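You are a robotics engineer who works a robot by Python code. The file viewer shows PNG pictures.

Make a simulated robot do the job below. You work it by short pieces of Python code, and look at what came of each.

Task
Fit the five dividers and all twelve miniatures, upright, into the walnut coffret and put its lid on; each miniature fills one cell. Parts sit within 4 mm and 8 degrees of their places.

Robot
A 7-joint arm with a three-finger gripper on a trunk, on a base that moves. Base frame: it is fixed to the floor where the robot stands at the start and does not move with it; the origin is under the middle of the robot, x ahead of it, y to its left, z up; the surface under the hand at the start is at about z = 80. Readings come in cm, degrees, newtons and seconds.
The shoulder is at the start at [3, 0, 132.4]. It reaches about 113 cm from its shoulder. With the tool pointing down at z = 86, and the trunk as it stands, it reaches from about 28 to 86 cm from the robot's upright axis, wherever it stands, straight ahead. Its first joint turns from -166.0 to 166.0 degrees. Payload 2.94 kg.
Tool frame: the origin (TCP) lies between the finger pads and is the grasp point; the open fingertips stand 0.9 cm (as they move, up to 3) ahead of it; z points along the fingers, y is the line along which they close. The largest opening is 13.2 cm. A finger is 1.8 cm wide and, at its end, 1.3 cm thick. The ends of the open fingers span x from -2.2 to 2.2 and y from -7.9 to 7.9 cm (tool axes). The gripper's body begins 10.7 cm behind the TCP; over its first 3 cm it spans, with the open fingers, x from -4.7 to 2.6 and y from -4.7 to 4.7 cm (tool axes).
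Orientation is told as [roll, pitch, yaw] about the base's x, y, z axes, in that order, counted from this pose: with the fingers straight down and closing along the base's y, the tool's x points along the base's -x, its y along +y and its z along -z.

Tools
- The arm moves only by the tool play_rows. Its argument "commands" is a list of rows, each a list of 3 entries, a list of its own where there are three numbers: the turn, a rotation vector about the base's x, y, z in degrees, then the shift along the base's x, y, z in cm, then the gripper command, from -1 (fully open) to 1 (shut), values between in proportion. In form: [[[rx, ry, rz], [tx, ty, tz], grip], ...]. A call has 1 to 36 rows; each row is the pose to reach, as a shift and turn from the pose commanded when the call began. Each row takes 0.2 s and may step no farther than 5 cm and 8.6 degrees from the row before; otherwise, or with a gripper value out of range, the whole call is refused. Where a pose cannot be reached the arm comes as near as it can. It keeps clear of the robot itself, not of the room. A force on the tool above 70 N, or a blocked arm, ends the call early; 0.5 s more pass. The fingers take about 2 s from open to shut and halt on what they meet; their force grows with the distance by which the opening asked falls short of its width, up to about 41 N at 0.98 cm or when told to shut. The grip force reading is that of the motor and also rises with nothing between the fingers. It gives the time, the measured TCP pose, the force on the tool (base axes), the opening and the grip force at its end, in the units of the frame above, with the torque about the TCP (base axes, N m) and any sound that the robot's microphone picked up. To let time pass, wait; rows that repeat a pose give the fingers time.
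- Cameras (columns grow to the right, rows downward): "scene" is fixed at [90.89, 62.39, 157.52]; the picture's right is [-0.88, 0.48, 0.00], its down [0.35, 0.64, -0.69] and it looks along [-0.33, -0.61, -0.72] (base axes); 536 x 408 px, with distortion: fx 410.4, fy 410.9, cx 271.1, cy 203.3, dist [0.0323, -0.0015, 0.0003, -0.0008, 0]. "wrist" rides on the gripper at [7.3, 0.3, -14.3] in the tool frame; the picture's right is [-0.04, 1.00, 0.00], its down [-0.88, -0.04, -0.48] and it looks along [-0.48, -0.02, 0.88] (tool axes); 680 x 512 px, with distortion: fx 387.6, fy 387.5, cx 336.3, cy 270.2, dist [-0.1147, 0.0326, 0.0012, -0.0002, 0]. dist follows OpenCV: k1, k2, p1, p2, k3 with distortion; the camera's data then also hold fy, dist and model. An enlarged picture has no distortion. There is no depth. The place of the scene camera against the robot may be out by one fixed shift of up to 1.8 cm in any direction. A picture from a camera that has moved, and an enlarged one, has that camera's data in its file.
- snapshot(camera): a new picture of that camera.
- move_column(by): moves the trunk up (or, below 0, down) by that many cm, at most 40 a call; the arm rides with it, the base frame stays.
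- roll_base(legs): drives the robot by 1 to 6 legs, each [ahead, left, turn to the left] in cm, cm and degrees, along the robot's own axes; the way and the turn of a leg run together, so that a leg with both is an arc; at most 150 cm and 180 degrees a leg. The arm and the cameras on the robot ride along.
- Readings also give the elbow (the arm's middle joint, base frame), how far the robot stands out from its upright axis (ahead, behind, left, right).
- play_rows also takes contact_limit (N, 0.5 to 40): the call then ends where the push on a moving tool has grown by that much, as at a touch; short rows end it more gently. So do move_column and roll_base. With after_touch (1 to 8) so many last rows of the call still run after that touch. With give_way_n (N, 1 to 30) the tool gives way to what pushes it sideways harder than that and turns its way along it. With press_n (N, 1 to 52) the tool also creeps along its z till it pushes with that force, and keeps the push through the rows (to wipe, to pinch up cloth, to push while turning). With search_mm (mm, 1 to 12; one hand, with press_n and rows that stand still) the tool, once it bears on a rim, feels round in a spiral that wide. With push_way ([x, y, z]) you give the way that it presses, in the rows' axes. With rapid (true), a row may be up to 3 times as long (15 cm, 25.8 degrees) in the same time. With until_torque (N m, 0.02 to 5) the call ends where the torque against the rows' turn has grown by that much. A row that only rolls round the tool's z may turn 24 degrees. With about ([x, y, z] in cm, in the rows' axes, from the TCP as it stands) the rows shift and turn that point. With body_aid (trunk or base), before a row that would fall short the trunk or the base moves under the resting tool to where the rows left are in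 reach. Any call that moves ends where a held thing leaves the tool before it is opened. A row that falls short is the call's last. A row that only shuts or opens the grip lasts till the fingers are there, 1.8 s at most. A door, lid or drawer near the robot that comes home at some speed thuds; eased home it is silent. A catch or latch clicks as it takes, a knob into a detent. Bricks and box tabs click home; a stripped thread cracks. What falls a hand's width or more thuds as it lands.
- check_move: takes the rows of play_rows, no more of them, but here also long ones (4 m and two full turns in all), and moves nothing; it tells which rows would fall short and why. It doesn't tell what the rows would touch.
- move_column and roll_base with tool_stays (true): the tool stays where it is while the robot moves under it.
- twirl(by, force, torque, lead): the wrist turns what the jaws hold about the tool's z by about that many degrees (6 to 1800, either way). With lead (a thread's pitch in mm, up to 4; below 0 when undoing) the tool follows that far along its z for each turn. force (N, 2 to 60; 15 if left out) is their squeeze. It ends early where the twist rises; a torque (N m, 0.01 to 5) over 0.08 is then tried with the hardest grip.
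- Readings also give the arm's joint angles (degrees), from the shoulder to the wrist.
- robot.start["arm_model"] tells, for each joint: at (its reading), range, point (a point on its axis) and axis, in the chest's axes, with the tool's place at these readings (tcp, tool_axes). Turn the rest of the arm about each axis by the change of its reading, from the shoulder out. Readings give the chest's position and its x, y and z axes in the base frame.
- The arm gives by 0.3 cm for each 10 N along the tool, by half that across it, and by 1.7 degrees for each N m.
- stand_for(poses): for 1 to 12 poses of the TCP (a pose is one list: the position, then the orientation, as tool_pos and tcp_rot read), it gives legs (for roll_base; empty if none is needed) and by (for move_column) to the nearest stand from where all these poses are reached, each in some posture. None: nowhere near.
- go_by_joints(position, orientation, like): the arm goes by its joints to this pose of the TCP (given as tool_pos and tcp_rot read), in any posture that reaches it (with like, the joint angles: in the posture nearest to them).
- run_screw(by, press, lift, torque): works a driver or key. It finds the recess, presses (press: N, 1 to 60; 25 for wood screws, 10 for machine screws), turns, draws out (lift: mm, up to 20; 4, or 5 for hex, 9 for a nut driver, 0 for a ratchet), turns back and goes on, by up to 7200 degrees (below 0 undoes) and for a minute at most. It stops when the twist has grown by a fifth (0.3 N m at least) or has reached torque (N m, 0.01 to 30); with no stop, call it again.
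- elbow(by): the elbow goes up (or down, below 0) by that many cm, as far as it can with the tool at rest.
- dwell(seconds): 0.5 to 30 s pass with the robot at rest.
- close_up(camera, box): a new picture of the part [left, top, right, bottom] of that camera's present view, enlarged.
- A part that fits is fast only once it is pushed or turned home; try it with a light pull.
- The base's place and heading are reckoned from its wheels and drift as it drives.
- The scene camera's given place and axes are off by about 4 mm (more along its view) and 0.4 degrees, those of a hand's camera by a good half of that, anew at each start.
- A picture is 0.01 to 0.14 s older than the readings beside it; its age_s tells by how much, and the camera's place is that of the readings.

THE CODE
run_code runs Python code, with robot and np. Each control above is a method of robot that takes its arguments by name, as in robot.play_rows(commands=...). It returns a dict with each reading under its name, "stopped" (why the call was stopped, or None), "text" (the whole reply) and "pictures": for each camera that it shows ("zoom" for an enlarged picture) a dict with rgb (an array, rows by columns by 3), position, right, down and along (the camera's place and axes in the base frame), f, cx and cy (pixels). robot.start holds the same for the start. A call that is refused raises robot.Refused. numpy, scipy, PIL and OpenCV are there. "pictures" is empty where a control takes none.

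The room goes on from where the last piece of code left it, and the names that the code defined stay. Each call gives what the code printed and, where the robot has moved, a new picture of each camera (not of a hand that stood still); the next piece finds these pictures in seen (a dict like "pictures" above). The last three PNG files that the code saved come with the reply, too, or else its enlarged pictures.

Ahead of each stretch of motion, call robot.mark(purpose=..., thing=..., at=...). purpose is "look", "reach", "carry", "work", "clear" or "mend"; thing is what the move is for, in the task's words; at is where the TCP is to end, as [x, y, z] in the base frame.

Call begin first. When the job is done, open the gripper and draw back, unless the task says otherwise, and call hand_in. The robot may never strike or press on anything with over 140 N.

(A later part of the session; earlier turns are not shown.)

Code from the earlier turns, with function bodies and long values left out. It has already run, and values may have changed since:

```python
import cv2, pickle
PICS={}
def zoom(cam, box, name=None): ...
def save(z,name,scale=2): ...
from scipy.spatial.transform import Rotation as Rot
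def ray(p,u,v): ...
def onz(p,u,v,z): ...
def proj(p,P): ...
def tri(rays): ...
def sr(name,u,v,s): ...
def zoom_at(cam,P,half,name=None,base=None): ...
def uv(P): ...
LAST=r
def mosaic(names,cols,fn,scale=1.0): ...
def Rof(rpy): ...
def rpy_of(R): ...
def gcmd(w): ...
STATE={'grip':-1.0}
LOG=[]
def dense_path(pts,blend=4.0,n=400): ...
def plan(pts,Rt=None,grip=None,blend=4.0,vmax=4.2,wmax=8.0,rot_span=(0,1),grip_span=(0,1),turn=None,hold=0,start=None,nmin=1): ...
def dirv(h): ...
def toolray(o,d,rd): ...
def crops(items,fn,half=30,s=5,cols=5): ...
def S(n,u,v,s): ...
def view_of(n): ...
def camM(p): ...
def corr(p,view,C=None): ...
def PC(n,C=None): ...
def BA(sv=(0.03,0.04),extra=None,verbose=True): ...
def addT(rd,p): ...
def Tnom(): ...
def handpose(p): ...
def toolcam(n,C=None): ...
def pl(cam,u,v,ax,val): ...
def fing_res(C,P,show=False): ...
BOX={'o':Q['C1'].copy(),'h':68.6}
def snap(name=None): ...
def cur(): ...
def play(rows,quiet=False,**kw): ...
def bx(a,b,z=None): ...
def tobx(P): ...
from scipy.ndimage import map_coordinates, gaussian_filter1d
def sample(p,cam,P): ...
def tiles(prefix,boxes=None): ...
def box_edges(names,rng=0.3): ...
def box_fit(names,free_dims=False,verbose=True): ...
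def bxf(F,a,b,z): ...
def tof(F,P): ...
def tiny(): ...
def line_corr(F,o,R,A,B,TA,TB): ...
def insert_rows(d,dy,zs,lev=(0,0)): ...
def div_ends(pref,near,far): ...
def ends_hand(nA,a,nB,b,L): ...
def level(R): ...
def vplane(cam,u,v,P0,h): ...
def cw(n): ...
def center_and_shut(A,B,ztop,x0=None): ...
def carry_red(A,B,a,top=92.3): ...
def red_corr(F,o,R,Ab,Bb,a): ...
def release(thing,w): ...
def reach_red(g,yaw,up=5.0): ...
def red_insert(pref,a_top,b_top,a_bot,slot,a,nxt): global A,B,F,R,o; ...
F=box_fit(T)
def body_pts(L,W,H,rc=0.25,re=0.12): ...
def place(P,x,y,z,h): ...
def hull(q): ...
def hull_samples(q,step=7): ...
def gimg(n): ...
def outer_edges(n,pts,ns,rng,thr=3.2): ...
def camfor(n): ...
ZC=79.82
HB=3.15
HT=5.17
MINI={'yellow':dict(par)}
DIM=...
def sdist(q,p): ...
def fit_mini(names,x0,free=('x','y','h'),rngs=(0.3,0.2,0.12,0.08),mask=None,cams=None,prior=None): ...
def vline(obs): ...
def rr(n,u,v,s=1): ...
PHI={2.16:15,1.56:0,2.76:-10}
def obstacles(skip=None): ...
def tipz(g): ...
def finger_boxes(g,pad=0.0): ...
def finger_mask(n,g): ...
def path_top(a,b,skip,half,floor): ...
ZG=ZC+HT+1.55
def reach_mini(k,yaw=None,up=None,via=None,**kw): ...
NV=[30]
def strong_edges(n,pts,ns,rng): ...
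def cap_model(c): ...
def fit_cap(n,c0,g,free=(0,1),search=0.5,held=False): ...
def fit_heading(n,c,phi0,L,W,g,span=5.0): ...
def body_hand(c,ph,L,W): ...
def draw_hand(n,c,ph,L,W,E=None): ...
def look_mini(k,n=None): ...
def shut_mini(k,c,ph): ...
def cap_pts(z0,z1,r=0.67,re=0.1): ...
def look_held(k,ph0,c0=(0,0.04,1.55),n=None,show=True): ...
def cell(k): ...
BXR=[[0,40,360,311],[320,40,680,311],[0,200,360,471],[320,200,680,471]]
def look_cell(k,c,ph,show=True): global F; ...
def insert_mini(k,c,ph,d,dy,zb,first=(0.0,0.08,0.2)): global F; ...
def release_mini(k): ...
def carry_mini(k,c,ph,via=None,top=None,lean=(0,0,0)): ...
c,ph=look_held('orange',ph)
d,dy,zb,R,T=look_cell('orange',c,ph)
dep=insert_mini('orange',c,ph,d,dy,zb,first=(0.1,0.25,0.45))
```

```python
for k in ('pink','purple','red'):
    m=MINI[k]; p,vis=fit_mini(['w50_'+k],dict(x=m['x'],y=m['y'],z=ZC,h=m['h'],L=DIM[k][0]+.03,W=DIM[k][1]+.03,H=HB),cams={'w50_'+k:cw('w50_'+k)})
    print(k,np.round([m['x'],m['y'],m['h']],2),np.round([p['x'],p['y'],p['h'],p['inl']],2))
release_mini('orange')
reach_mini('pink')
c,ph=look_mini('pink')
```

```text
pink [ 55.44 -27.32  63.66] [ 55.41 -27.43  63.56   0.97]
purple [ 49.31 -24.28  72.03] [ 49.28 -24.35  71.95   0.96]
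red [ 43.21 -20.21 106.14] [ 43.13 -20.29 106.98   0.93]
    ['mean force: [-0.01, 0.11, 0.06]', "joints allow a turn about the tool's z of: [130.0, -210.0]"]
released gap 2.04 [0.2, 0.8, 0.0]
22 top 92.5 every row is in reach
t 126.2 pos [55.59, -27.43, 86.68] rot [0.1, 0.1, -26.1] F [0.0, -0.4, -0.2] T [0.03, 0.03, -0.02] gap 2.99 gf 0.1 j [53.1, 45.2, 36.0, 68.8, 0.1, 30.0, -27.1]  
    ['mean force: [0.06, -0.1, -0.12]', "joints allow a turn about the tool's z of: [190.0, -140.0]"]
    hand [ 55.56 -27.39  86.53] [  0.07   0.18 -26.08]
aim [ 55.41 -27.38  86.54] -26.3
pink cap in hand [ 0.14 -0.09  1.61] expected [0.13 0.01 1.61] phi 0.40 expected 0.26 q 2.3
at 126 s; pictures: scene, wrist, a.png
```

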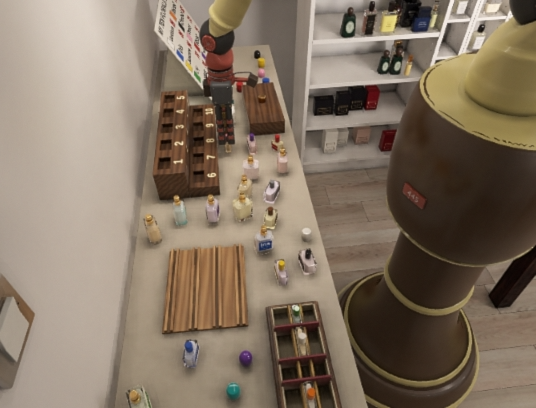

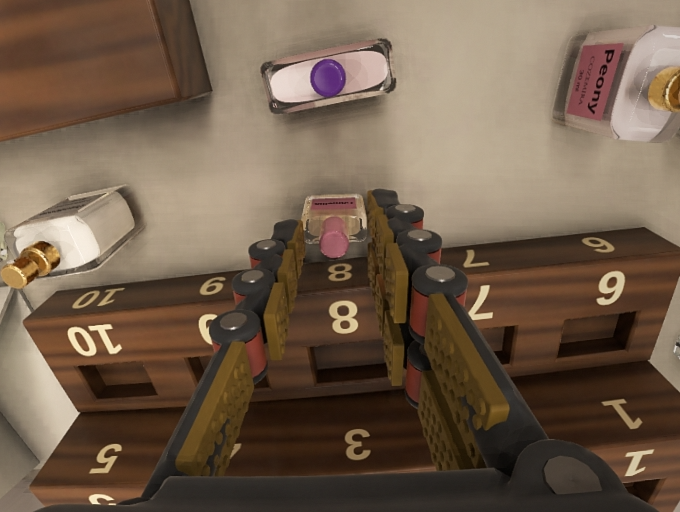

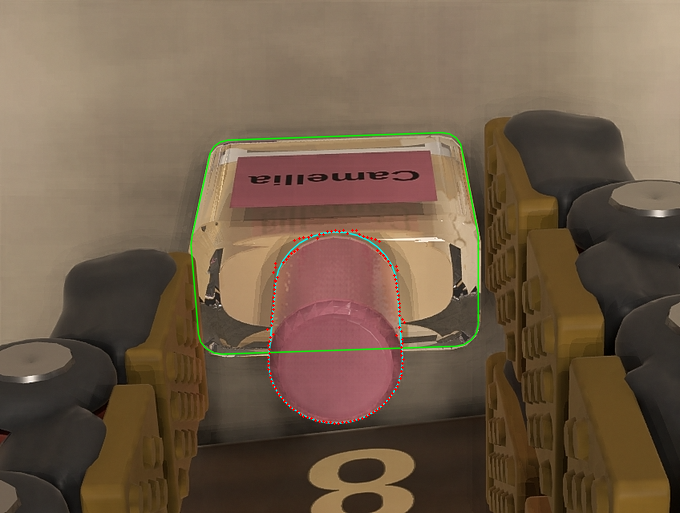

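```python
def grab_and_carry(k,c,ph,dz=0.0,**kw):
    r=shut_mini(k,c-[0,0,dz],ph)
    assert 1.0<r['finger_gap']<1.4, 'grip'
    c2,ph2=look_held(k,ph,c0=(0.03,0.04,1.56+dz),show=False)
    assert abs(ph2-ph)<3.5 and abs(c2[0]-0.03)<0.15 and abs(c2[1]-0.04)<0.1, 'in-hand'
    dx=(c2[0]-0.03)*0.6; c2=c2+[-dx,0,dx/0.44]
    carry_mini(k,c2,ph2,**kw)
    return (c2,ph2)+look_cell(k,c2,ph2)
c,ph,d,dy,zb,R,T=grab_and_carry('pink',c,ph,dz=0.08)
```

```text
t 127.9 pos [55.3, -27.58, 86.6] rot [0.1, -0.1, -26.0] F [-0.8, 0.5, -0.8] T [0.01, 0.04, -0.03] gap 1.2 gf 21.4 j [53.5, 45.0, 36.2, 69.0, 0.5, 29.6, -27.8]  
    ['mean force: [0.07, -0.15, -0.23]', "joints allow a turn about the tool's z of: [200.0, -140.0]"]
    hand [ 55.17 -27.62  86.54] [  0.24  -0.16 -26.07]
pink held cap [-0.07  0.05  1.64] phi 1.90 before 0.40 q 2.1
23 top 95.9 every row is in reach
t 133.7 pos [70.85, 39.37, 92.0] rot [-0.4, 0.1, -19.8] F [-0.3, -0.5, -1.4] T [0.05, -0.02, 0.02] gap 1.2 gf 21.3 j [-16.9, 30.6, 41.2, 82.9, -0.7, 25.1, 37.3]  
    ['mean force: [0.18, -0.01, -0.36]', "joints allow a turn about the tool's z of: [130.0, -210.0]"]
    hand [70.73 39.42 91.83] [ -0.3   -0.09 -19.86]
aim [70.81 39.23 91.65] -19.8
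box fit: shift(a,b) -0.009 -0.069 dyaw -0.17 dz -0.06 dL 0.00 dW -0.00 {np.str_('a0'): (65, -0.0, 0.007), np.str_('a1'): (67, 0.001, 0.005), np.str_('b0'): (98, 0.001, 0.004), np.str_('b1'): (125, -0.002, 0.022)}
in hand now [0.01 0.05 1.51] 2.43 1.5
ends [11.41  3.98 85.16] [14.54  3.98 85.15] -> shift a,b -0.125 0.078 yaw -0.10
bottom above rim 2.04
at 134 s; pictures: scene, wrist, a.png
```

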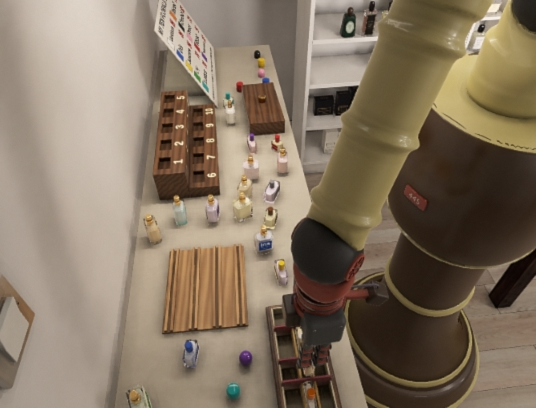

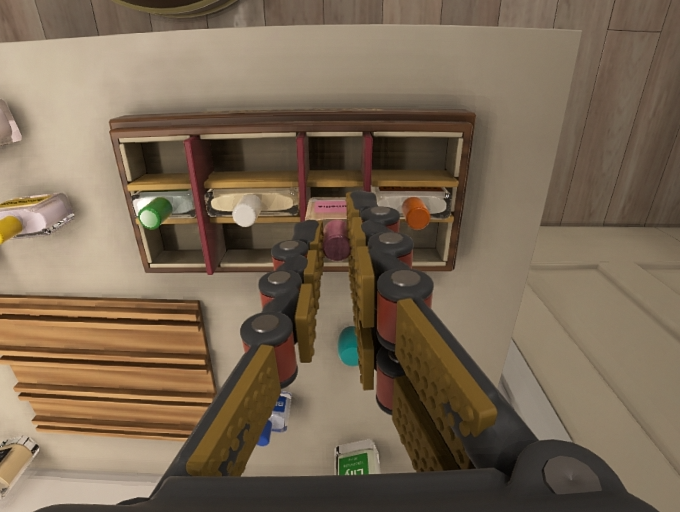

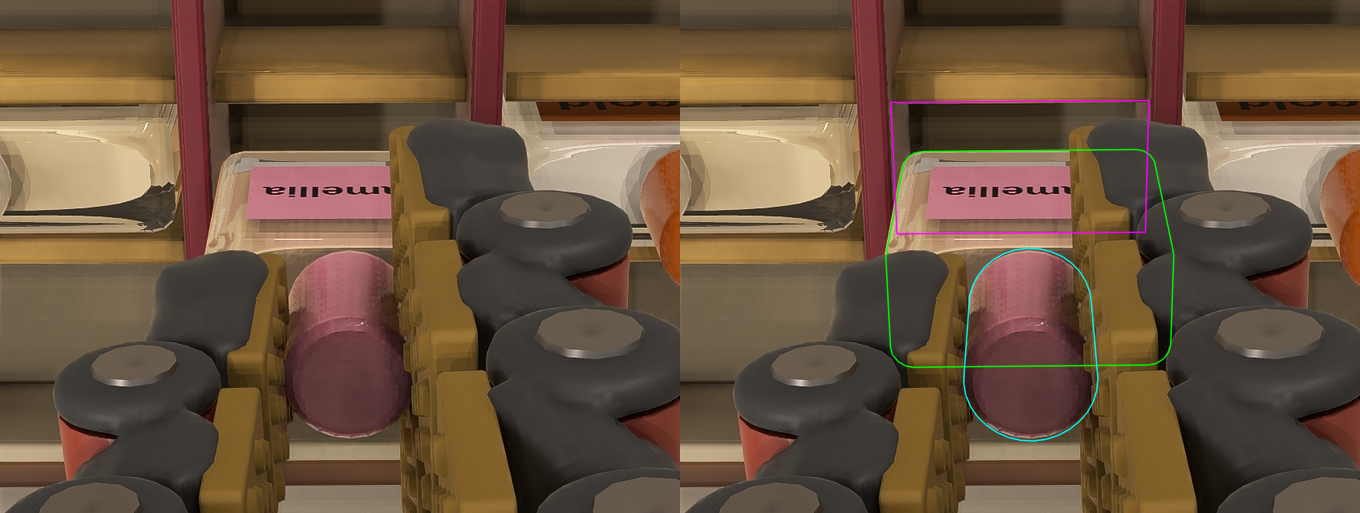

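```python
def finish_and_next(k,nxt,first=(0.1,0.25,0.45),**kw):
    global c,ph
    dep=insert_mini(k,c,ph,d,dy,zb,first=first)
    assert 2.15<dep<2.65, 'not seated'
    release_mini(k)
    if nxt:
        reach_mini(nxt,**kw); c,ph=look_mini(nxt)
d=d+0.01*dirv(BOX['h']-90)
finish_and_next('pink','blue')
```

```text
t 137.0 pos [71.13, 39.24, 87.59] rot [-0.5, 0.2, -19.8] F [-2.1, -0.1, -0.2] T [0.0, 0.09, 0.01] gap 1.2 gf 21.3 j [-16.7, 35.7, 41.9, 79.6, -0.7, 22.9, 37.1] STOP stopped in row 14: the force on the tool changed by as much as was asked; the commanded pose now lies on the row's line, as far along as the tool got
    ["joints allow a turn about the tool's z of: [130.0, -210.0]", "stopped in row 14: the force on the tool changed by as much as was asked; the commanded pose now lies on the row's line, as far along as the tool got"]
    hand [71.01 39.19 87.63] [ -0.41   0.07 -19.69]
foot in box [12.95  4.22] cell (12.85, 4.06) depth below rim 2.22
    ['mean force: [-1.17, -0.01, 0.09]', "joints allow a turn about the tool's z of: [130.0, -210.0]"]
released gap 2.01 [-0.3, 0.5, -0.2]
10 top 91.2 every row is in reach
t 140.3 pos [87.63, 25.6, 86.85] rot [0.6, 0.0, -16.5] F [0.8, -1.7, 6.0] T [-0.03, -0.01, 0.02] gap 3.11 gf 1.5 j [-1.8, 53.8, 29.9, 57.9, 0.9, 38.0, 17.7]  
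    ['mean force: [-1.03, 3.0, 15.34]', "joints allow a turn about the tool's z of: [150.0, -190.0]"]
    hand [87.67 25.6  86.85] [  0.51   0.07 -16.55]
aim [87.44 25.69 86.54] -16.7
blue cap in hand [0.1  0.56 1.86] expected [0.24 0.07 1.86] phi 15.50 expected 15.15 q 2.0
at 140 s; pictures: scene, wrist, a.png
```

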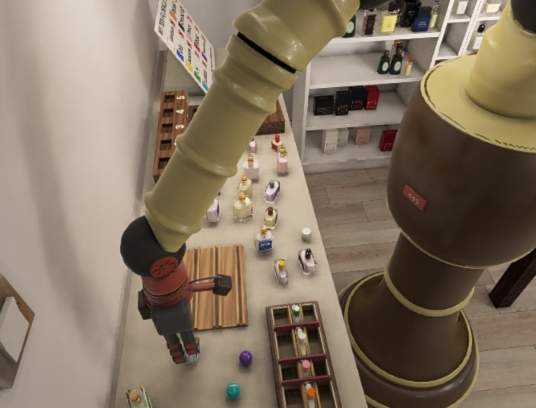

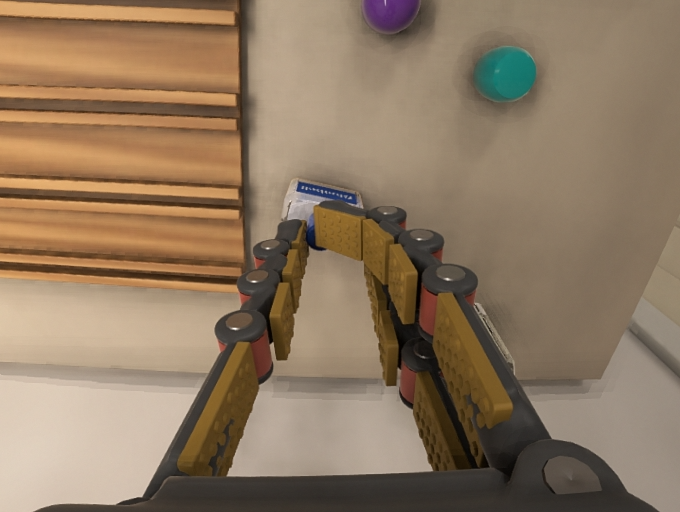

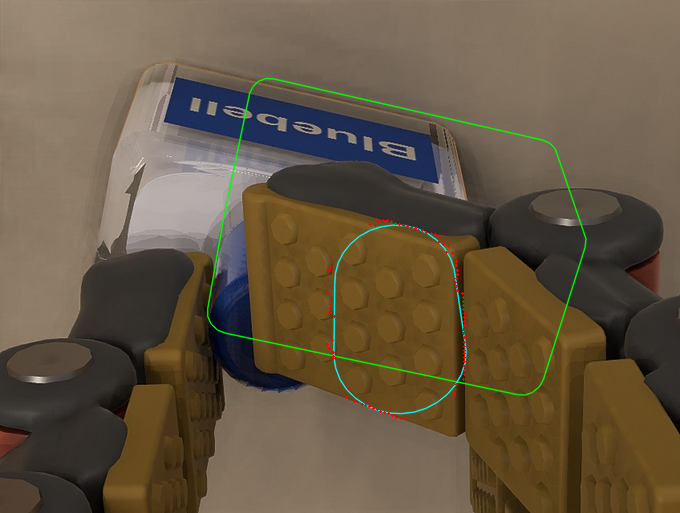

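```python
save(zoom('scene',[145,315,235,383],'s_m'),'a.png',1.6)
save(zoom('wrist',[240,160,480,341],'w60_x'),'b.png',1.4)
print(LOG[-1]['text'])
```

```text
time_s: 140.3
tool_pos: [87.63, 25.6, 86.85]
tcp_rot: [0.6, 0.0, -16.5]
ft_force: [0.8, -1.7, 6.0]
mean force: [-1.03, 3.0, 15.34]
torque: [-0.03, -0.01, 0.02]
finger_gap: 3.11
grasp_force: 1.5
joint angles: [-1.8, 53.8, 29.9, 57.9, 0.9, 38.0, 17.7]
elbow: [58.12, 24.24, 143.92]
joints allow a turn about the tool's z of: [150.0, -190.0]
trunk travel left (down, up): [-38.8, 15.2]
robot x, y, heading: [14.33, 23.23, 0.2]
stands out: [78.6, 28.7, 27.5, 27.0]
chest position: [15.26, 23.25, 132.27]
chest axes: [[1.0, 0.0013, -0.0065], [-0.0013, 1.0, -0.0008], [0.0065, 0.0008, 1.0]]
at 140 s; pictures: a.png, b.png
```

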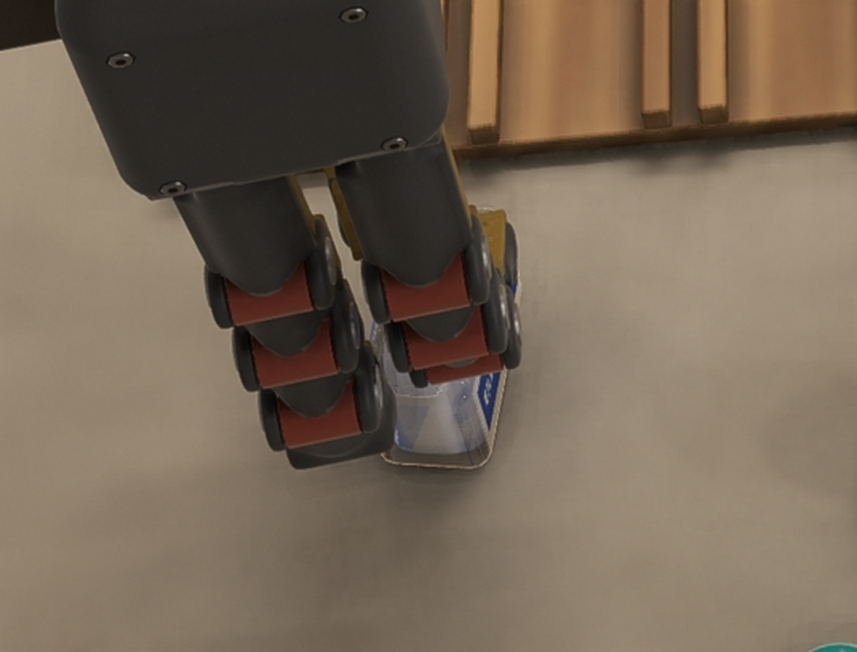

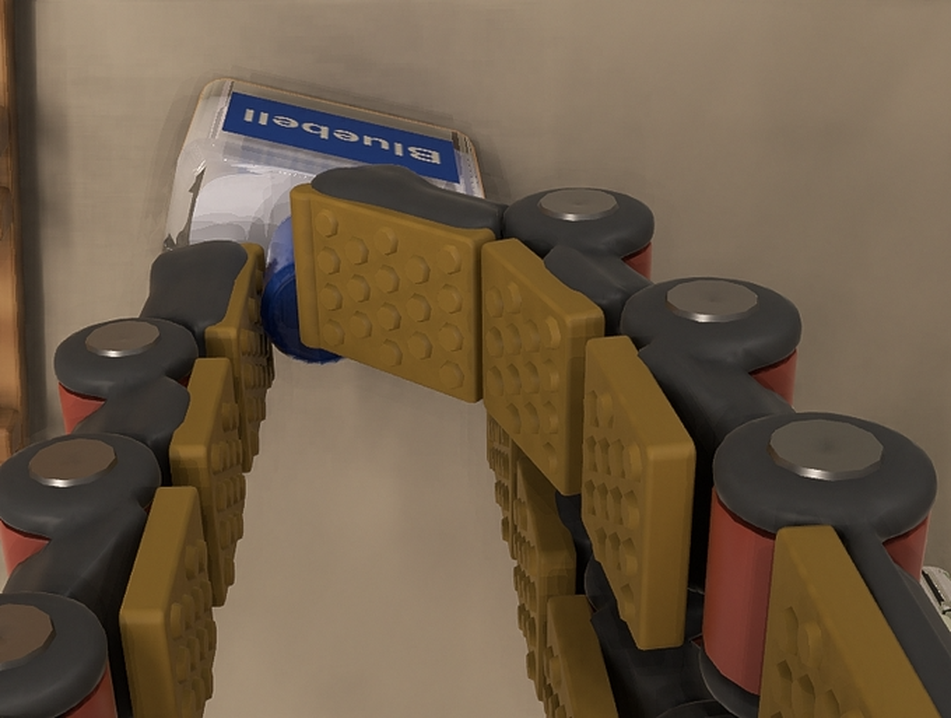

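```python
o,R=cur(); robot.mark(purpose='mend',thing='blue-capped miniature',at=list(o+[0,0,2.6]))
g=STATE['grip']
r=play([[[0,0,0],[0,0,z],g] for z in (0.25,0.6,1.0,1.4,1.8,2.2,2.6,2.6)])
save(zoom('wrist',[240,140,480,321],'w61_x'),'a.png',1.2)
```

```text
t 142.0 pos [87.38, 25.83, 89.05] rot [0.2, -0.1, -16.4] F [0.4, 0.0, -0.5] T [-0.02, 0.0, 0.04] gap 3.0 gf 0.1 j [-1.9, 50.9, 30.2, 60.0, 0.4, 38.5, 18.2]  
    ["joints allow a turn about the tool's z of: [150.0, -190.0]"]
    hand [87.24 25.9  89.12] [  0.32  -0.06 -16.5 ]
at 142 s; pictures: scene, wrist, a.png
```

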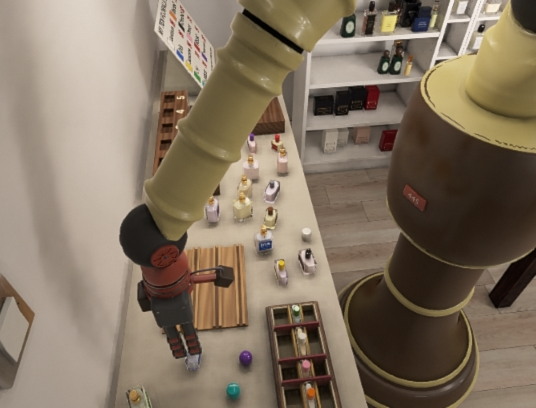

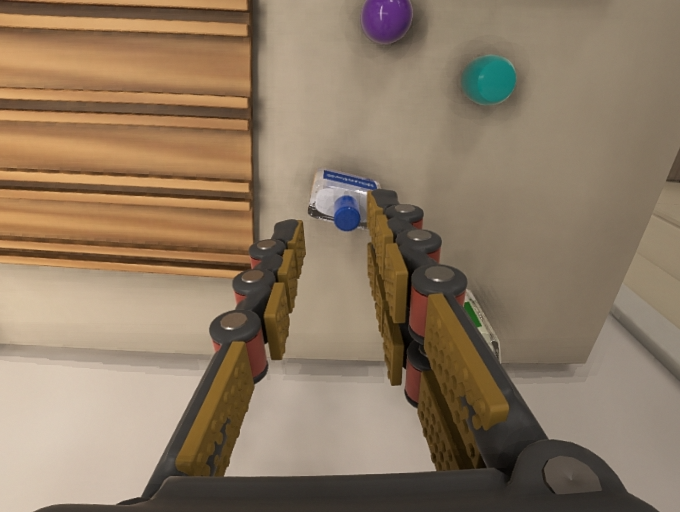

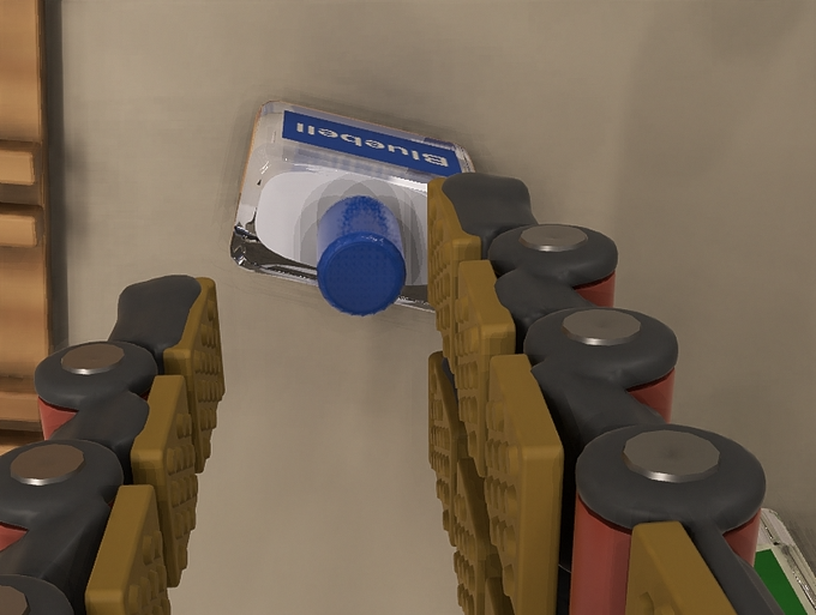

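```python
def plan(pts,Rt=None,grip=None,blend=4.0,vmax=4.2,wmax=8.0,rot_span=(0,1),grip_span=(0,1),turn=None,hold=0,start=None,acc=1.5,dec=0.55,lat=1.1):
    p0,Rs=cur() if start is None else start
    P,ss=dense_path([p0]+list(pts),blend,n=800); f=np.linspace(0,1,len(P)); ds=ss[1]-ss[0]
    if Rt is None: Rt=Rs
    turn=turn or 0.0
    Rres=Rot.from_matrix(Rot.from_euler('z',-turn,degrees=True).as_matrix()@Rt@Rs.T).as_rotvec()
    x=np.clip((f-rot_span[0])/(rot_span[1]-rot_span[0]),0,1)
    a=gaussian_filter1d(x,10,mode='nearest'); a=(a-a[0])/(a[-1]-a[0])
    ang=np.hypot(abs(turn)+abs(np.degrees(Rres[2])),np.degrees(np.linalg.norm(Rres[:2])))
    Ps=gaussian_filter1d(P,max(1,0.5/ds),axis=0,mode='nearest'); Tn=np.gradient(Ps,axis=0); Tn/=np.linalg.norm(Tn,axis=1,keepdims=True)+1e-12
    kap=np.linalg.norm(np.gradient(Tn,axis=0),axis=1)/ds
    v=np.minimum(vmax,np.sqrt(lat/np.maximum(kap,1e-6))); v=np.minimum(v,wmax/np.maximum(np.gradient(a)*ang/ds,1e-6))
    v[0]=min(v[0],0.6); v[-1]=min(v[-1],0.45)
    for i in range(1,len(v)): v[i]=min(v[i],np.sqrt(v[i-1]**2+2*acc*ds))
    for i in range(len(v)-2,-1,-1): v[i]=min(v[i],np.sqrt(v[i+1]**2+2*(dec if ss[-1]-ss[i]<6 else 1.0)*ds))
    t=np.r_[0,np.cumsum(2*ds/(v[1:]+v[:-1]))]; N=int(np.ceil(t[-1]))
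    g0=STATE['grip']; g1=g0 if grip is None else grip; rows=[]
    for tt in np.arange(1,N+1)/N*t[-1]:
        fi=np.interp(tt,t,f); p=np.array([np.interp(fi,f,P[:,k]) for k in range(3)]); ai=np.interp(fi,f,a)
        Rr=Rot.from_euler('z',turn*ai,degrees=True)*Rot.from_rotvec(Rres*ai)
        gi=g1 if fi>=grip_span[0] else g0
        rows.append([[float(q) for q in np.degrees(Rr.as_rotvec())],[float(q) for q in p-p0],float(gi)])
    return rows+[rows[-1]]*hold
GOPEN=3.6
def reach_mini(k,yaw=None,up=None,via=None,gap=None,**kw):
    m=MINI[k]; o,R=cur(); gap=gap or GOPEN
    if yaw is None: yaw=m['h']-90+PHI[DIM[k][1]]
    Rt=Rof([0,0,yaw]); g=np.array([m['x'],m['y'],ZG])-Rt@[0,0.07,0]
    top=max(path_top(o,g,k,4.2,86.0)+3.0+1.8, 92.3) if up is None else up
    robot.mark(purpose='reach',thing=f'{k}-capped miniature',at=list(g))
    pts=[np.r_[o[:2],top]]+(via or [])+[np.r_[g[:2],top],g]
    L=np.linalg.norm((g-o)[:2])+2*top-o[2]-g[2]
    rows=plan(pts,Rt,grip=gcmd(gap),blend=[2.6]+[6]*len(via or [])+[2.8],grip_span=(1.8/L,1),rot_span=(3.0/L,1-(top-g[2])/L),vmax=4.5,wmax=8.3,hold=1)
    c=robot.check_move(commands=rows)['text']; print(len(rows),'top',round(top,1),c); assert 'every row is in reach' in c
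    r=play(rows,**kw); print('aim',g,round(yaw,1)); return r
o,R=cur(); n='w61_x'; z0=o[2]-ZC-HT
c0=pl(toolcam(n),361/1.2,274/1.2,2,z0); c,E=fit_cap(n,c0,3.0,search=0.2); ph,q=fit_heading(n,c,15,*DIM['blue'],3.0,span=10)
P=o+R@c; MINI['blue'].update(x=P[0],y=P[1],h=rpy_of(R)[2]+90-ph); print(c,ph,q,P,MINI['blue']['h'])
save(draw_hand(n,c,ph,*DIM['blue'],E),'b.png',1)
dl=R@(c-[0,0.07,1.55]); robot.mark(purpose='mend',thing='blue-capped miniature',at=list(o+dl))
g=STATE['grip']
r=play([[[0,0,0],[float(dl[0]),float(dl[1]),float(dl[2]*f)],g] for f in (0.05,0.15,0.35,0.55,0.75,0.9,1,1)],contact_limit=4)
c,ph=look_mini('blue')
```

```text
[0.37 0.56 4.13] 15.981970136252473 2.6368743198771276 [87.06 26.56 84.99] 57.51588183223561
t 143.9 pos [87.3, 26.11, 86.49] rot [0.2, -0.1, -16.4] F [-0.6, 0.3, 0.2] T [-0.04, 0.0, 0.04] gap 3.0 gf 0.2 j [-2.3, 53.5, 30.3, 58.5, 0.4, 37.2, 18.5]  
    ["joints allow a turn about the tool's z of: [150.0, -190.0]"]
    hand [87.19 26.18 86.35] [  0.3   -0.04 -16.61]
blue cap in hand [0.17 0.2  1.43] expected [0.24 0.33 1.43] phi 15.89 expected 15.88 q 2.1
at 144 s; pictures: scene, wrist, b.png, a.png
```

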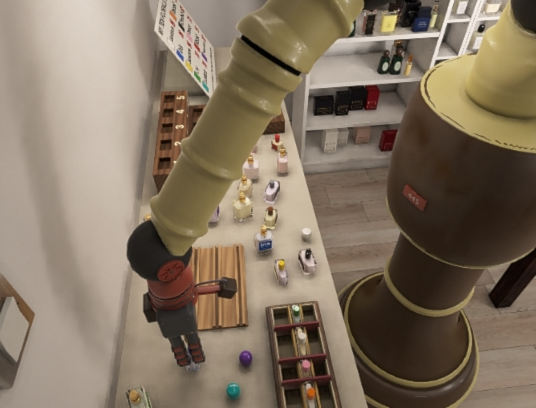

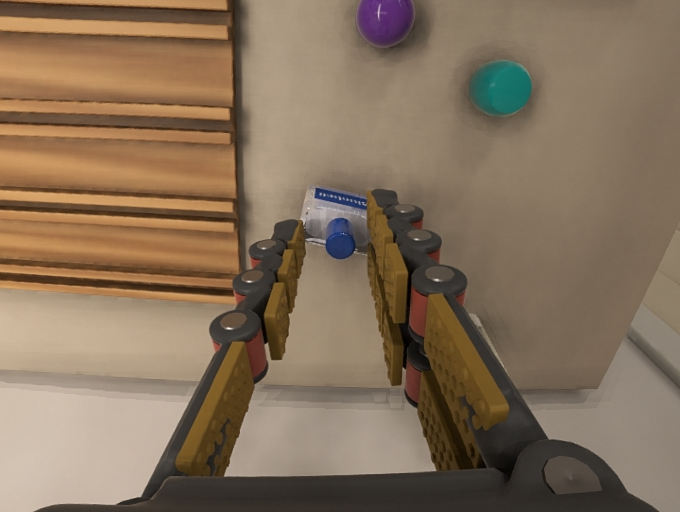

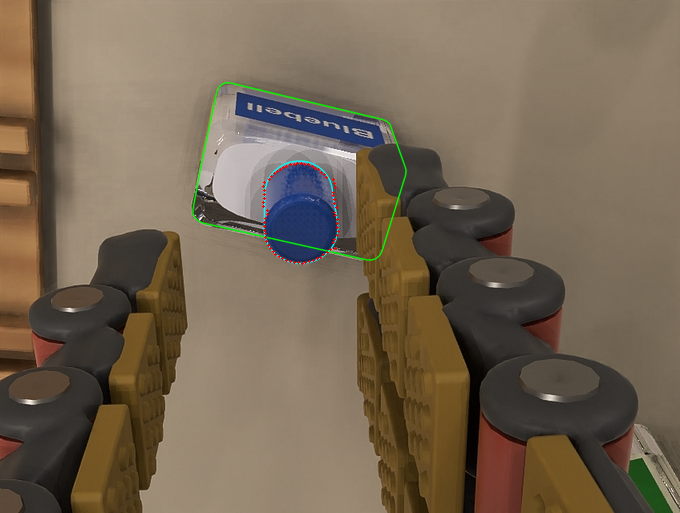

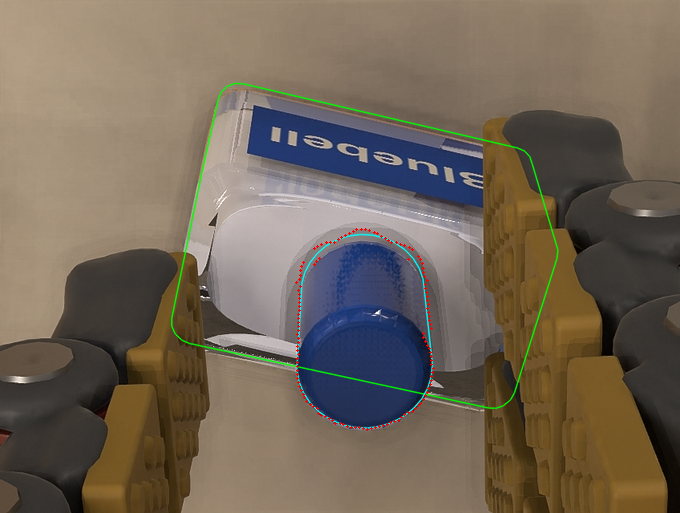

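```python
c,ph,d,dy,zb,R,T=grab_and_carry('blue',c,ph,dz=0.05)
```

```text
t 146.0 pos [87.02, 26.37, 86.58] rot [0.0, 0.0, -16.6] F [0.4, -0.1, 0.2] T [0.0, -0.01, 0.01] gap 1.24 gf 23.8 j [-2.5, 53.2, 30.4, 58.8, 0.0, 37.4, 19.0]  
    ['mean force: [0.07, 0.06, -0.09]', "joints allow a turn about the tool's z of: [150.0, -190.0]"]
    hand [87.07 26.24 86.64] [ -0.04   0.03 -16.52]
blue held cap [-0.12  0.    1.61] phi 17.13 before 15.89 q 1.8
Traceback (most recent call last):
  File "code73", line 2, in <module>
    c,ph,d,dy,zb,R,T=grab_and_carry('blue',c,ph,dz=0.05)
                     ~~~~~~~~~~~~~~^^^^^^^^^^^^^^^^^^^^^
  File "code68", line 6, in grab_and_carry
    assert abs(ph2-ph)<3.5 and abs(c2[0]-0.03)<0.15 and abs(c2[1]-0.04)<0.1, 'in-hand'
           ^^^^^^^^^^^^^^^^^^^^^^^^^^^^^^^^^^^^^^^^^^^^^^^^^^^^^^^^^^^^^^^^
AssertionError: in-hand
at 146 s; pictures: scene, wrist, 487_zoom.png
```

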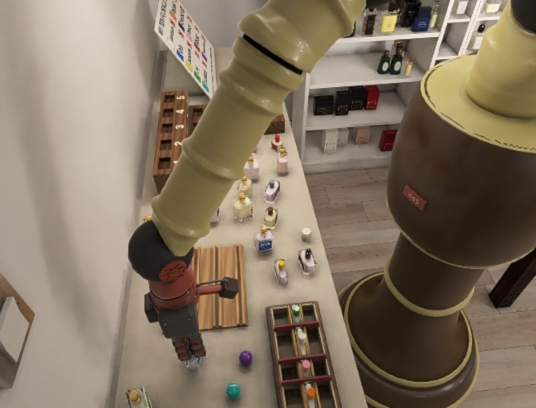

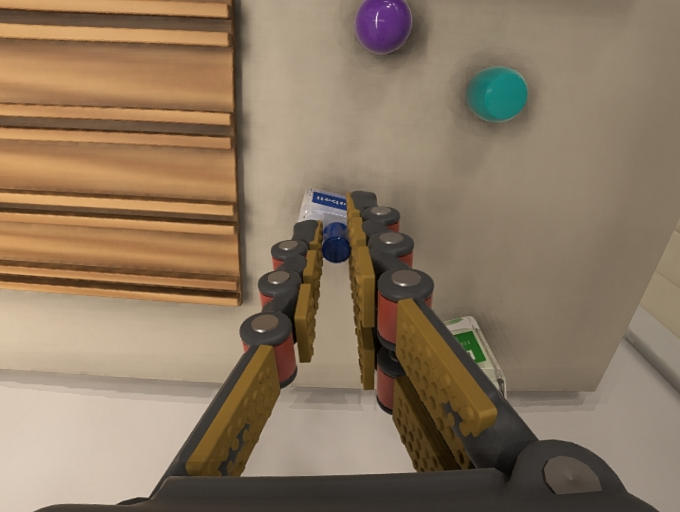

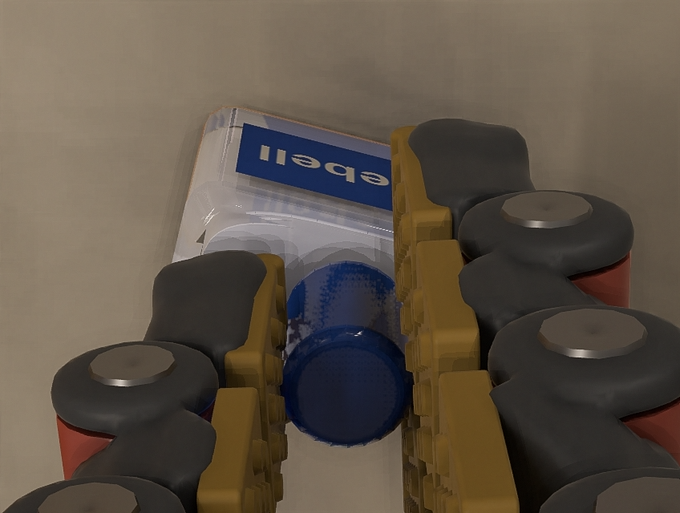

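```python
def look_cell(k,c,ph,show=True):
    global F
    NV[0]+=1; T=tiles(f'w{NV[0]}',BXR); F=box_fit(T); o,R=handpose(PICS[T[0]])
    n=f'w{NV[0]}_m'; zoom('wrist',[260,165,410,278],n); L,W=DIM[k]
    c2,E=fit_cap(n,c,LAST['finger_gap'],free=(0,1),search=0.12,held=True); ph2,q=fit_heading(n,c2,ph,L,W,LAST['finger_gap'],span=3)
    print('in hand now',c2,round(ph2,2),round(q,1),'was',c,round(ph,2))
    if np.abs(c2-c).max()<0.15 and abs(ph2-ph)<2: c=(c+2*c2)/3; ph=(ph+ph2)/2
    a=np.radians(ph); ax=np.array([-np.sin(a),np.cos(a),0]); bot=c+[0,0,HT]; ca,cb=cell(k)
    d,dy=line_corr(F,o,R,bot-ax*L/2,bot+ax*L/2,(ca-L/2,cb),(ca+L/2,cb))
    zb=(o+R@bot)[2]-F['o'][2]; print('bottom above rim %.2f'%zb)
    if show:
        im=draw_hand(n,c,ph,L,W); cam=cw(n)
        Q=[bxf(F,ca+sa*(L/2+.14),cb+sb*(W/2+.14),F['o'][2]+.28) for sa,sb in ((1,1),(1,-1),(-1,-1),(-1,1))]
        cv2.polylines(im,[np.round(proj(cam,Q)*8).astype(np.int32)],True,(255,0,255),1,cv2.LINE_AA,3)
        save(im,'a.png',1)
    return c,ph,d,dy,zb,R,T
def grab_and_carry(k,c,ph,dz=0.0,**kw):
    r=shut_mini(k,c-[0,0,dz],ph)
    assert 1.0<r['finger_gap']<1.4, 'grip'
    zz=((cur()[0][2]+r['tool_pos'][2])/2-ZC-HT+1.57+dz)/2
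    c2,ph2=look_held(k,ph,c0=(0.0,0.04,zz),show=True)
    assert abs(ph2-ph)<3.5 and abs(c2[0])<0.22 and abs(c2[1]-0.04)<0.1, 'in-hand'
    carry_mini(k,c2,ph2,**kw)
    return look_cell(k,c2,ph2)
c=np.array([-0.11,0.01,1.61]); ph=17.1
carry_mini('blue',c,ph)
c,ph,d,dy,zb,R,T=look_cell('blue',c,ph)
```

```text
16 top 94.1 every row is in reach
t 149.3 pos [64.37, 30.75, 91.49] rot [0.0, 0.2, -4.7] F [-0.6, 0.3, -0.6] T [0.01, 0.0, 0.02] gap 1.24 gf 23.6 j [-9.0, 22.8, 46.7, 93.4, 0.3, 17.0, 13.5]  
    ['mean force: [0.28, 0.26, -0.65]', "joints allow a turn about the tool's z of: [160.0, -180.0]"]
    hand [64.32 30.83 91.55] [ 0.03  0.25 -4.71]
aim [64.49 30.5  91.75] -4.6
box fit: shift(a,b) -0.059 -0.095 dyaw 0.01 dz -0.01 dL -0.00 dW -0.00 {np.str_('a0'): (41, 0.001, 0.011), np.str_('a1'): (60, -0.001, 0.087), np.str_('b0'): (156, -0.0, 0.005), np.str_('b1'): (50, 0.0, 0.009)}
in hand now [-0.17  0.02  1.61] 17.05 1.6 was [-0.11  0.01  1.61] 17.1
ends [ 0.74  1.32 84.77] [ 4.67  1.33 84.77] -> shift a,b -0.310 0.183 yaw 0.10
bottom above rim 1.61
at 149 s; pictures: scene, wrist, a.png
```

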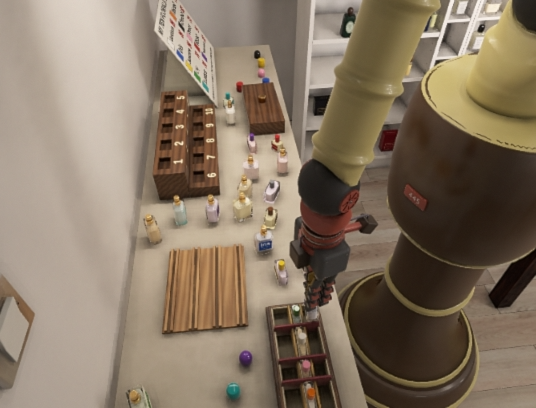

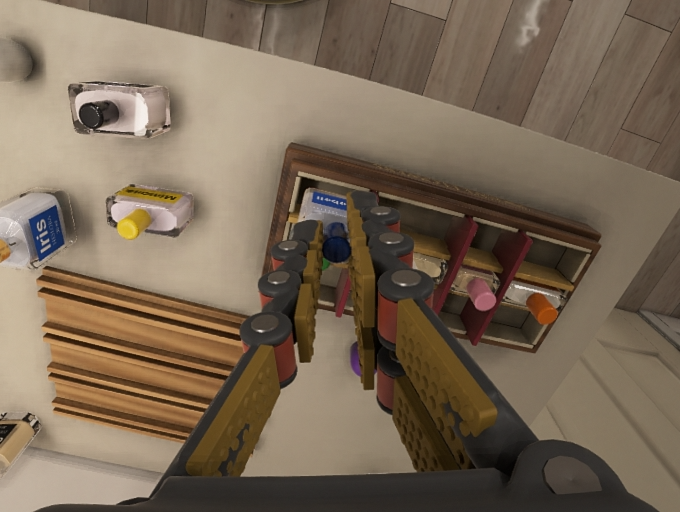

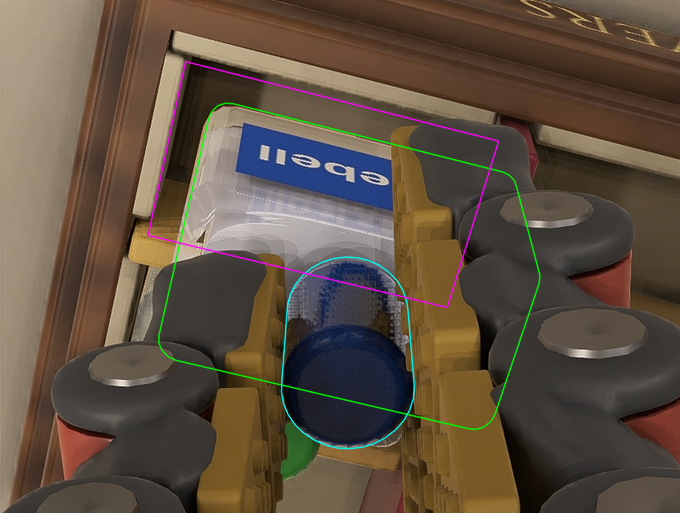

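```python
d=d-0.02*dirv(BOX['h']-90)
finish_and_next('blue','yellow',first=(0.0,0.06,0.18))
```

```text
t 153.0 pos [64.74, 30.32, 87.56] rot [0.0, 0.2, -4.8] F [0.3, -0.6, -0.2] T [0.02, -0.01, 0.02] gap 1.24 gf 23.6 j [-8.5, 27.7, 47.9, 90.0, 0.4, 14.3, 12.9] STOP stopped in row 15: the force on the tool changed by as much as was asked; the commanded pose now lies on the row's line, as far along as the tool got
    ["joints allow a turn about the tool's z of: [160.0, -180.0]", "stopped in row 15: the force on the tool changed by as much as was asked; the commanded pose now lies on the row's line, as far along as the tool got"]
    hand [64.58 30.39 87.56] [ 0.03  0.27 -4.7 ]
foot in box [2.43 1.67] cell (2.4, 1.51) depth below rim 2.32
    ['mean force: [-0.36, -0.06, 0.27]', "joints allow a turn about the tool's z of: [160.0, -180.0]"]
released gap 2.03 [0.4, -0.6, -0.6]
13 top 92.3 every row is in reach
t 157.5 pos [63.95, 18.55, 86.44] rot [-0.2, 0.0, -2.1] F [0.7, 0.3, -0.4] T [0.02, 0.03, 0.01] gap 3.63 gf 0.1 j [5.7, 28.4, 48.9, 90.3, -0.9, 12.1, -2.6]  
    ["joints allow a turn about the tool's z of: [170.0, -170.0]"]
    hand [63.95 18.52 86.39] [-0.19  0.04 -2.16]
aim [63.86 18.25 86.54] -2.2
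yellow cap in hand [ 0.01 -0.2   1.42] expected [ 0.08 -0.19  1.42] phi 15.36 expected 15.09 q 2.4
at 157 s; pictures: scene, wrist, a.png
```

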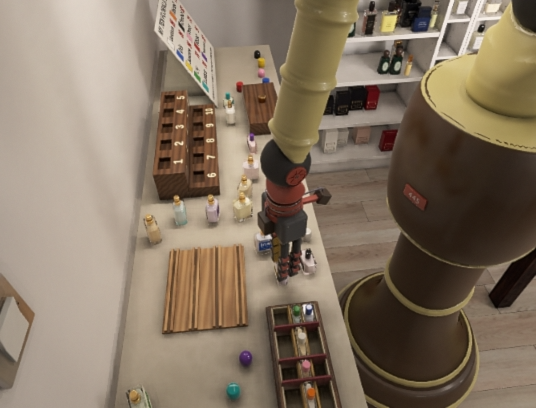

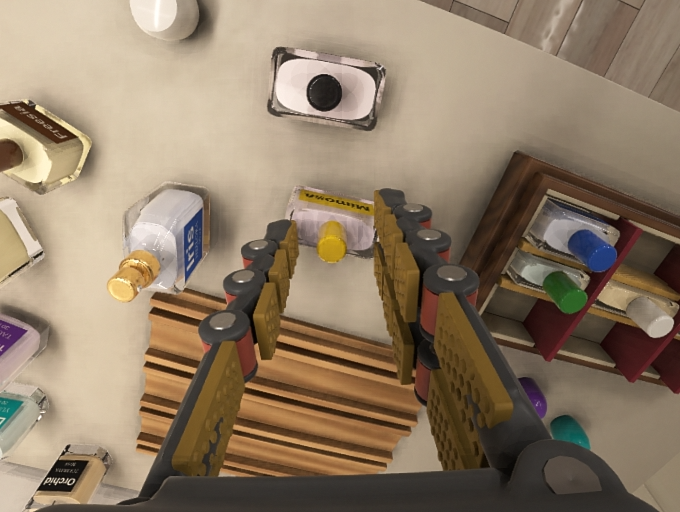

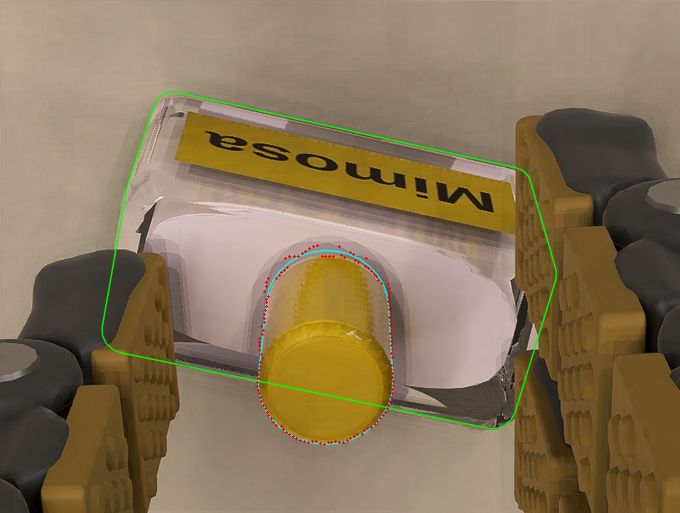

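```python
def insert_mini(k,c,ph,d,dy,zb,first=(0.0,0.08,0.2)):
    tot=zb+2.38; zs=list(first)
    while zs[-1]<tot-0.95: zs.append(zs[-1]+min(0.48,0.1*len(zs)))
    zs+=[tot-0.5,tot-0.25,tot,tot+0.2,tot+0.4,tot+0.55]; zs=sorted(zs)
    rows=insert_rows(d,dy,zs); bb=dirv(BOX['h']-90)
    for rw,z in zip(rows,zs):
        f=-0.08*min(1,0.4+z/3); rw[1][0]+=float(f*bb[0]); rw[1][1]+=float(f*bb[1])
    r=play(rows,contact_limit=3.5)
    global F
    NV[0]+=1; T=tiles(f'w{NV[0]}',BXR); F=box_fit(T,verbose=False); o,R=handpose(PICS[T[0]])
    P=tof(F,o+R@(c+[0,0,HT])); print('foot in box',P[:2],'cell',cell(k),'depth below rim %.2f'%(F['o'][2]-P[2]))
    n=f'w{NV[0]}_m'; zoom('wrist',[260,165,410,278],n); save(draw_hand(n,c,ph,*DIM[k]),'a.png',1)
    return F['o'][2]-P[2]
c,ph,d,dy,zb,R,T=grab_and_carry('yellow',c,ph,dz=0.05)
```

```text
t 159.2 pos [64.0, 18.21, 86.54] rot [0.0, 0.0, -2.1] F [-0.8, 0.0, 0.3] T [-0.04, -0.01, -0.03] gap 1.18 gf 19.4 j [6.3, 28.2, 48.8, 90.5, 0.8, 12.2, -4.8]  
    ['mean force: [0.28, -0.12, -0.15]', "joints allow a turn about the tool's z of: [170.0, -170.0]"]
    hand [63.8  18.2  86.52] [ 0.2  -0.03 -2.15]
yellow held cap [-0.04  0.05  1.58] phi 15.60 before 15.36 q 1.6
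17 top 94.1 every row is in reach
t 162.9 pos [70.05, 44.35, 91.71] rot [-0.3, -0.1, -6.1] F [0.4, -0.1, -0.3] T [-0.05, -0.03, 0.0] gap 1.18 gf 19.7 j [-21.9, 31.8, 40.7, 81.4, -0.5, 25.8, 28.5]  
    ['mean force: [0.36, 0.24, -0.87]', "joints allow a turn about the tool's z of: [140.0, -200.0]"]
    hand [69.94 44.38 91.57] [-0.24 -0.08 -6.05]
aim [70.13 44.48 91.72] -6.1
box fit: shift(a,b) -0.086 -0.110 dyaw -0.07 dz -0.07 dL -0.00 dW -0.00 {np.str_('a0'): (33, 0.0, 0.007), np.str_('a1'): (9, 0.001, 0.004), np.str_('b0'): (98, -0.0, 0.04), np.str_('b1'): (148, -0.001, 0.009)}
in hand now [-0.06  0.05  1.58] 15.78 1.6 was [-0.04  0.05  1.58] 15.6
ends [15.02  1.5  84.83] [19.75  1.5  84.81] -> shift a,b 0.101 0.014 yaw -0.01
bottom above rim 1.72
at 163 s; pictures: scene, wrist, a.png
```

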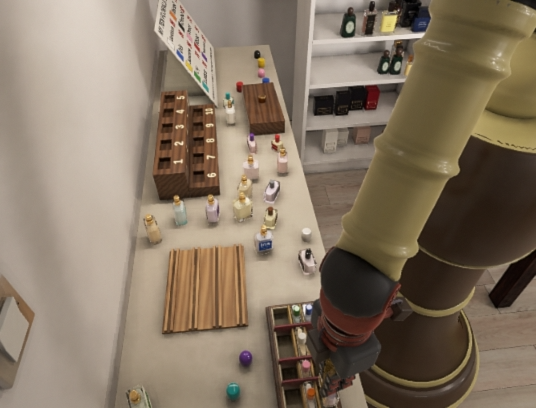

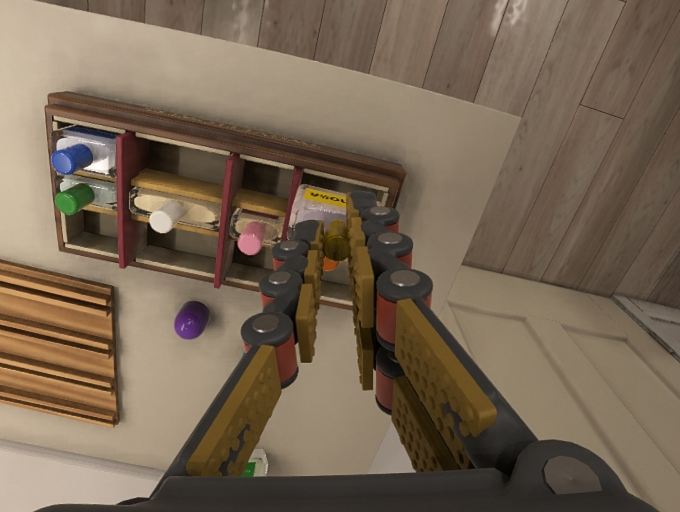

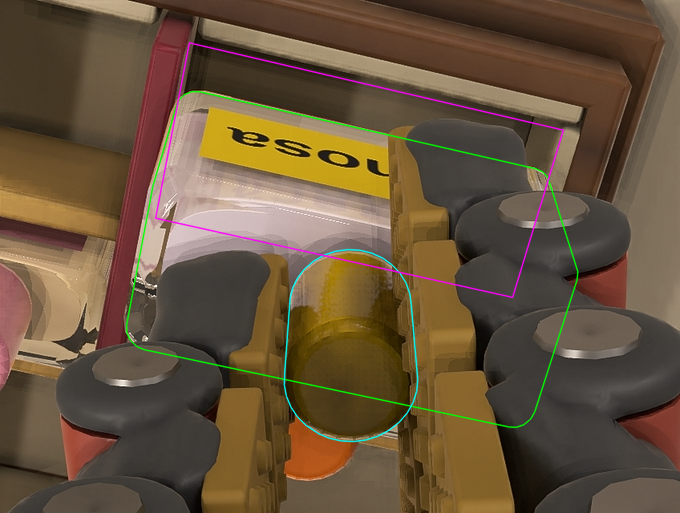

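```python
finish_and_next('yellow','purple',first=(0.05,0.15,0.35))
```

```text
t 166.5 pos [70.21, 44.47, 87.41] rot [-0.2, -0.1, -6.1] F [0.6, 0.0, -0.4] T [0.02, -0.02, -0.01] gap 1.18 gf 20.0 j [-22.0, 36.5, 41.5, 78.5, -0.5, 23.2, 28.5] STOP stopped in row 15: the force on the tool changed by as much as was asked; the commanded pose now lies on the row's line, as far along as the tool got
    ["joints allow a turn about the tool's z of: [140.0, -200.0]", "stopped in row 15: the force on the tool changed by as much as was asked; the commanded pose now lies on the row's line, as far along as the tool got"]
    hand [70.09 44.48 87.47] [-0.27 -0.02 -6.05]
foot in box [17.54  1.54] cell (17.49, 1.51) depth below rim 2.42
    ['mean force: [0.05, -0.17, -0.27]', "joints allow a turn about the tool's z of: [140.0, -200.0]"]
released gap 1.98 [-0.3, 0.1, 0.0]
26 top 92.7 every row is in reach
t 173.2 pos [49.4, -24.64, 86.48] rot [0.3, 0.1, -2.9] F [-0.4, -0.1, 0.3] T [0.0, 0.0, 0.03] gap 3.56 gf 0.0 j [56.3, 38.6, 40.9, 76.9, 0.3, 23.6, -53.6]  
    ["joints allow a turn about the tool's z of: [220.0, -110.0]"]
    hand [ 49.29 -24.57  86.34] [ 0.34  0.12 -2.91]
aim [ 49.31 -24.35  86.54] -3.0
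purple cap in hand [0.2  0.17 1.42] expected [-0.01  0.28  1.42] phi 14.96 expected 15.06 q 2.9
at 173 s; pictures: scene, wrist, a.png
```

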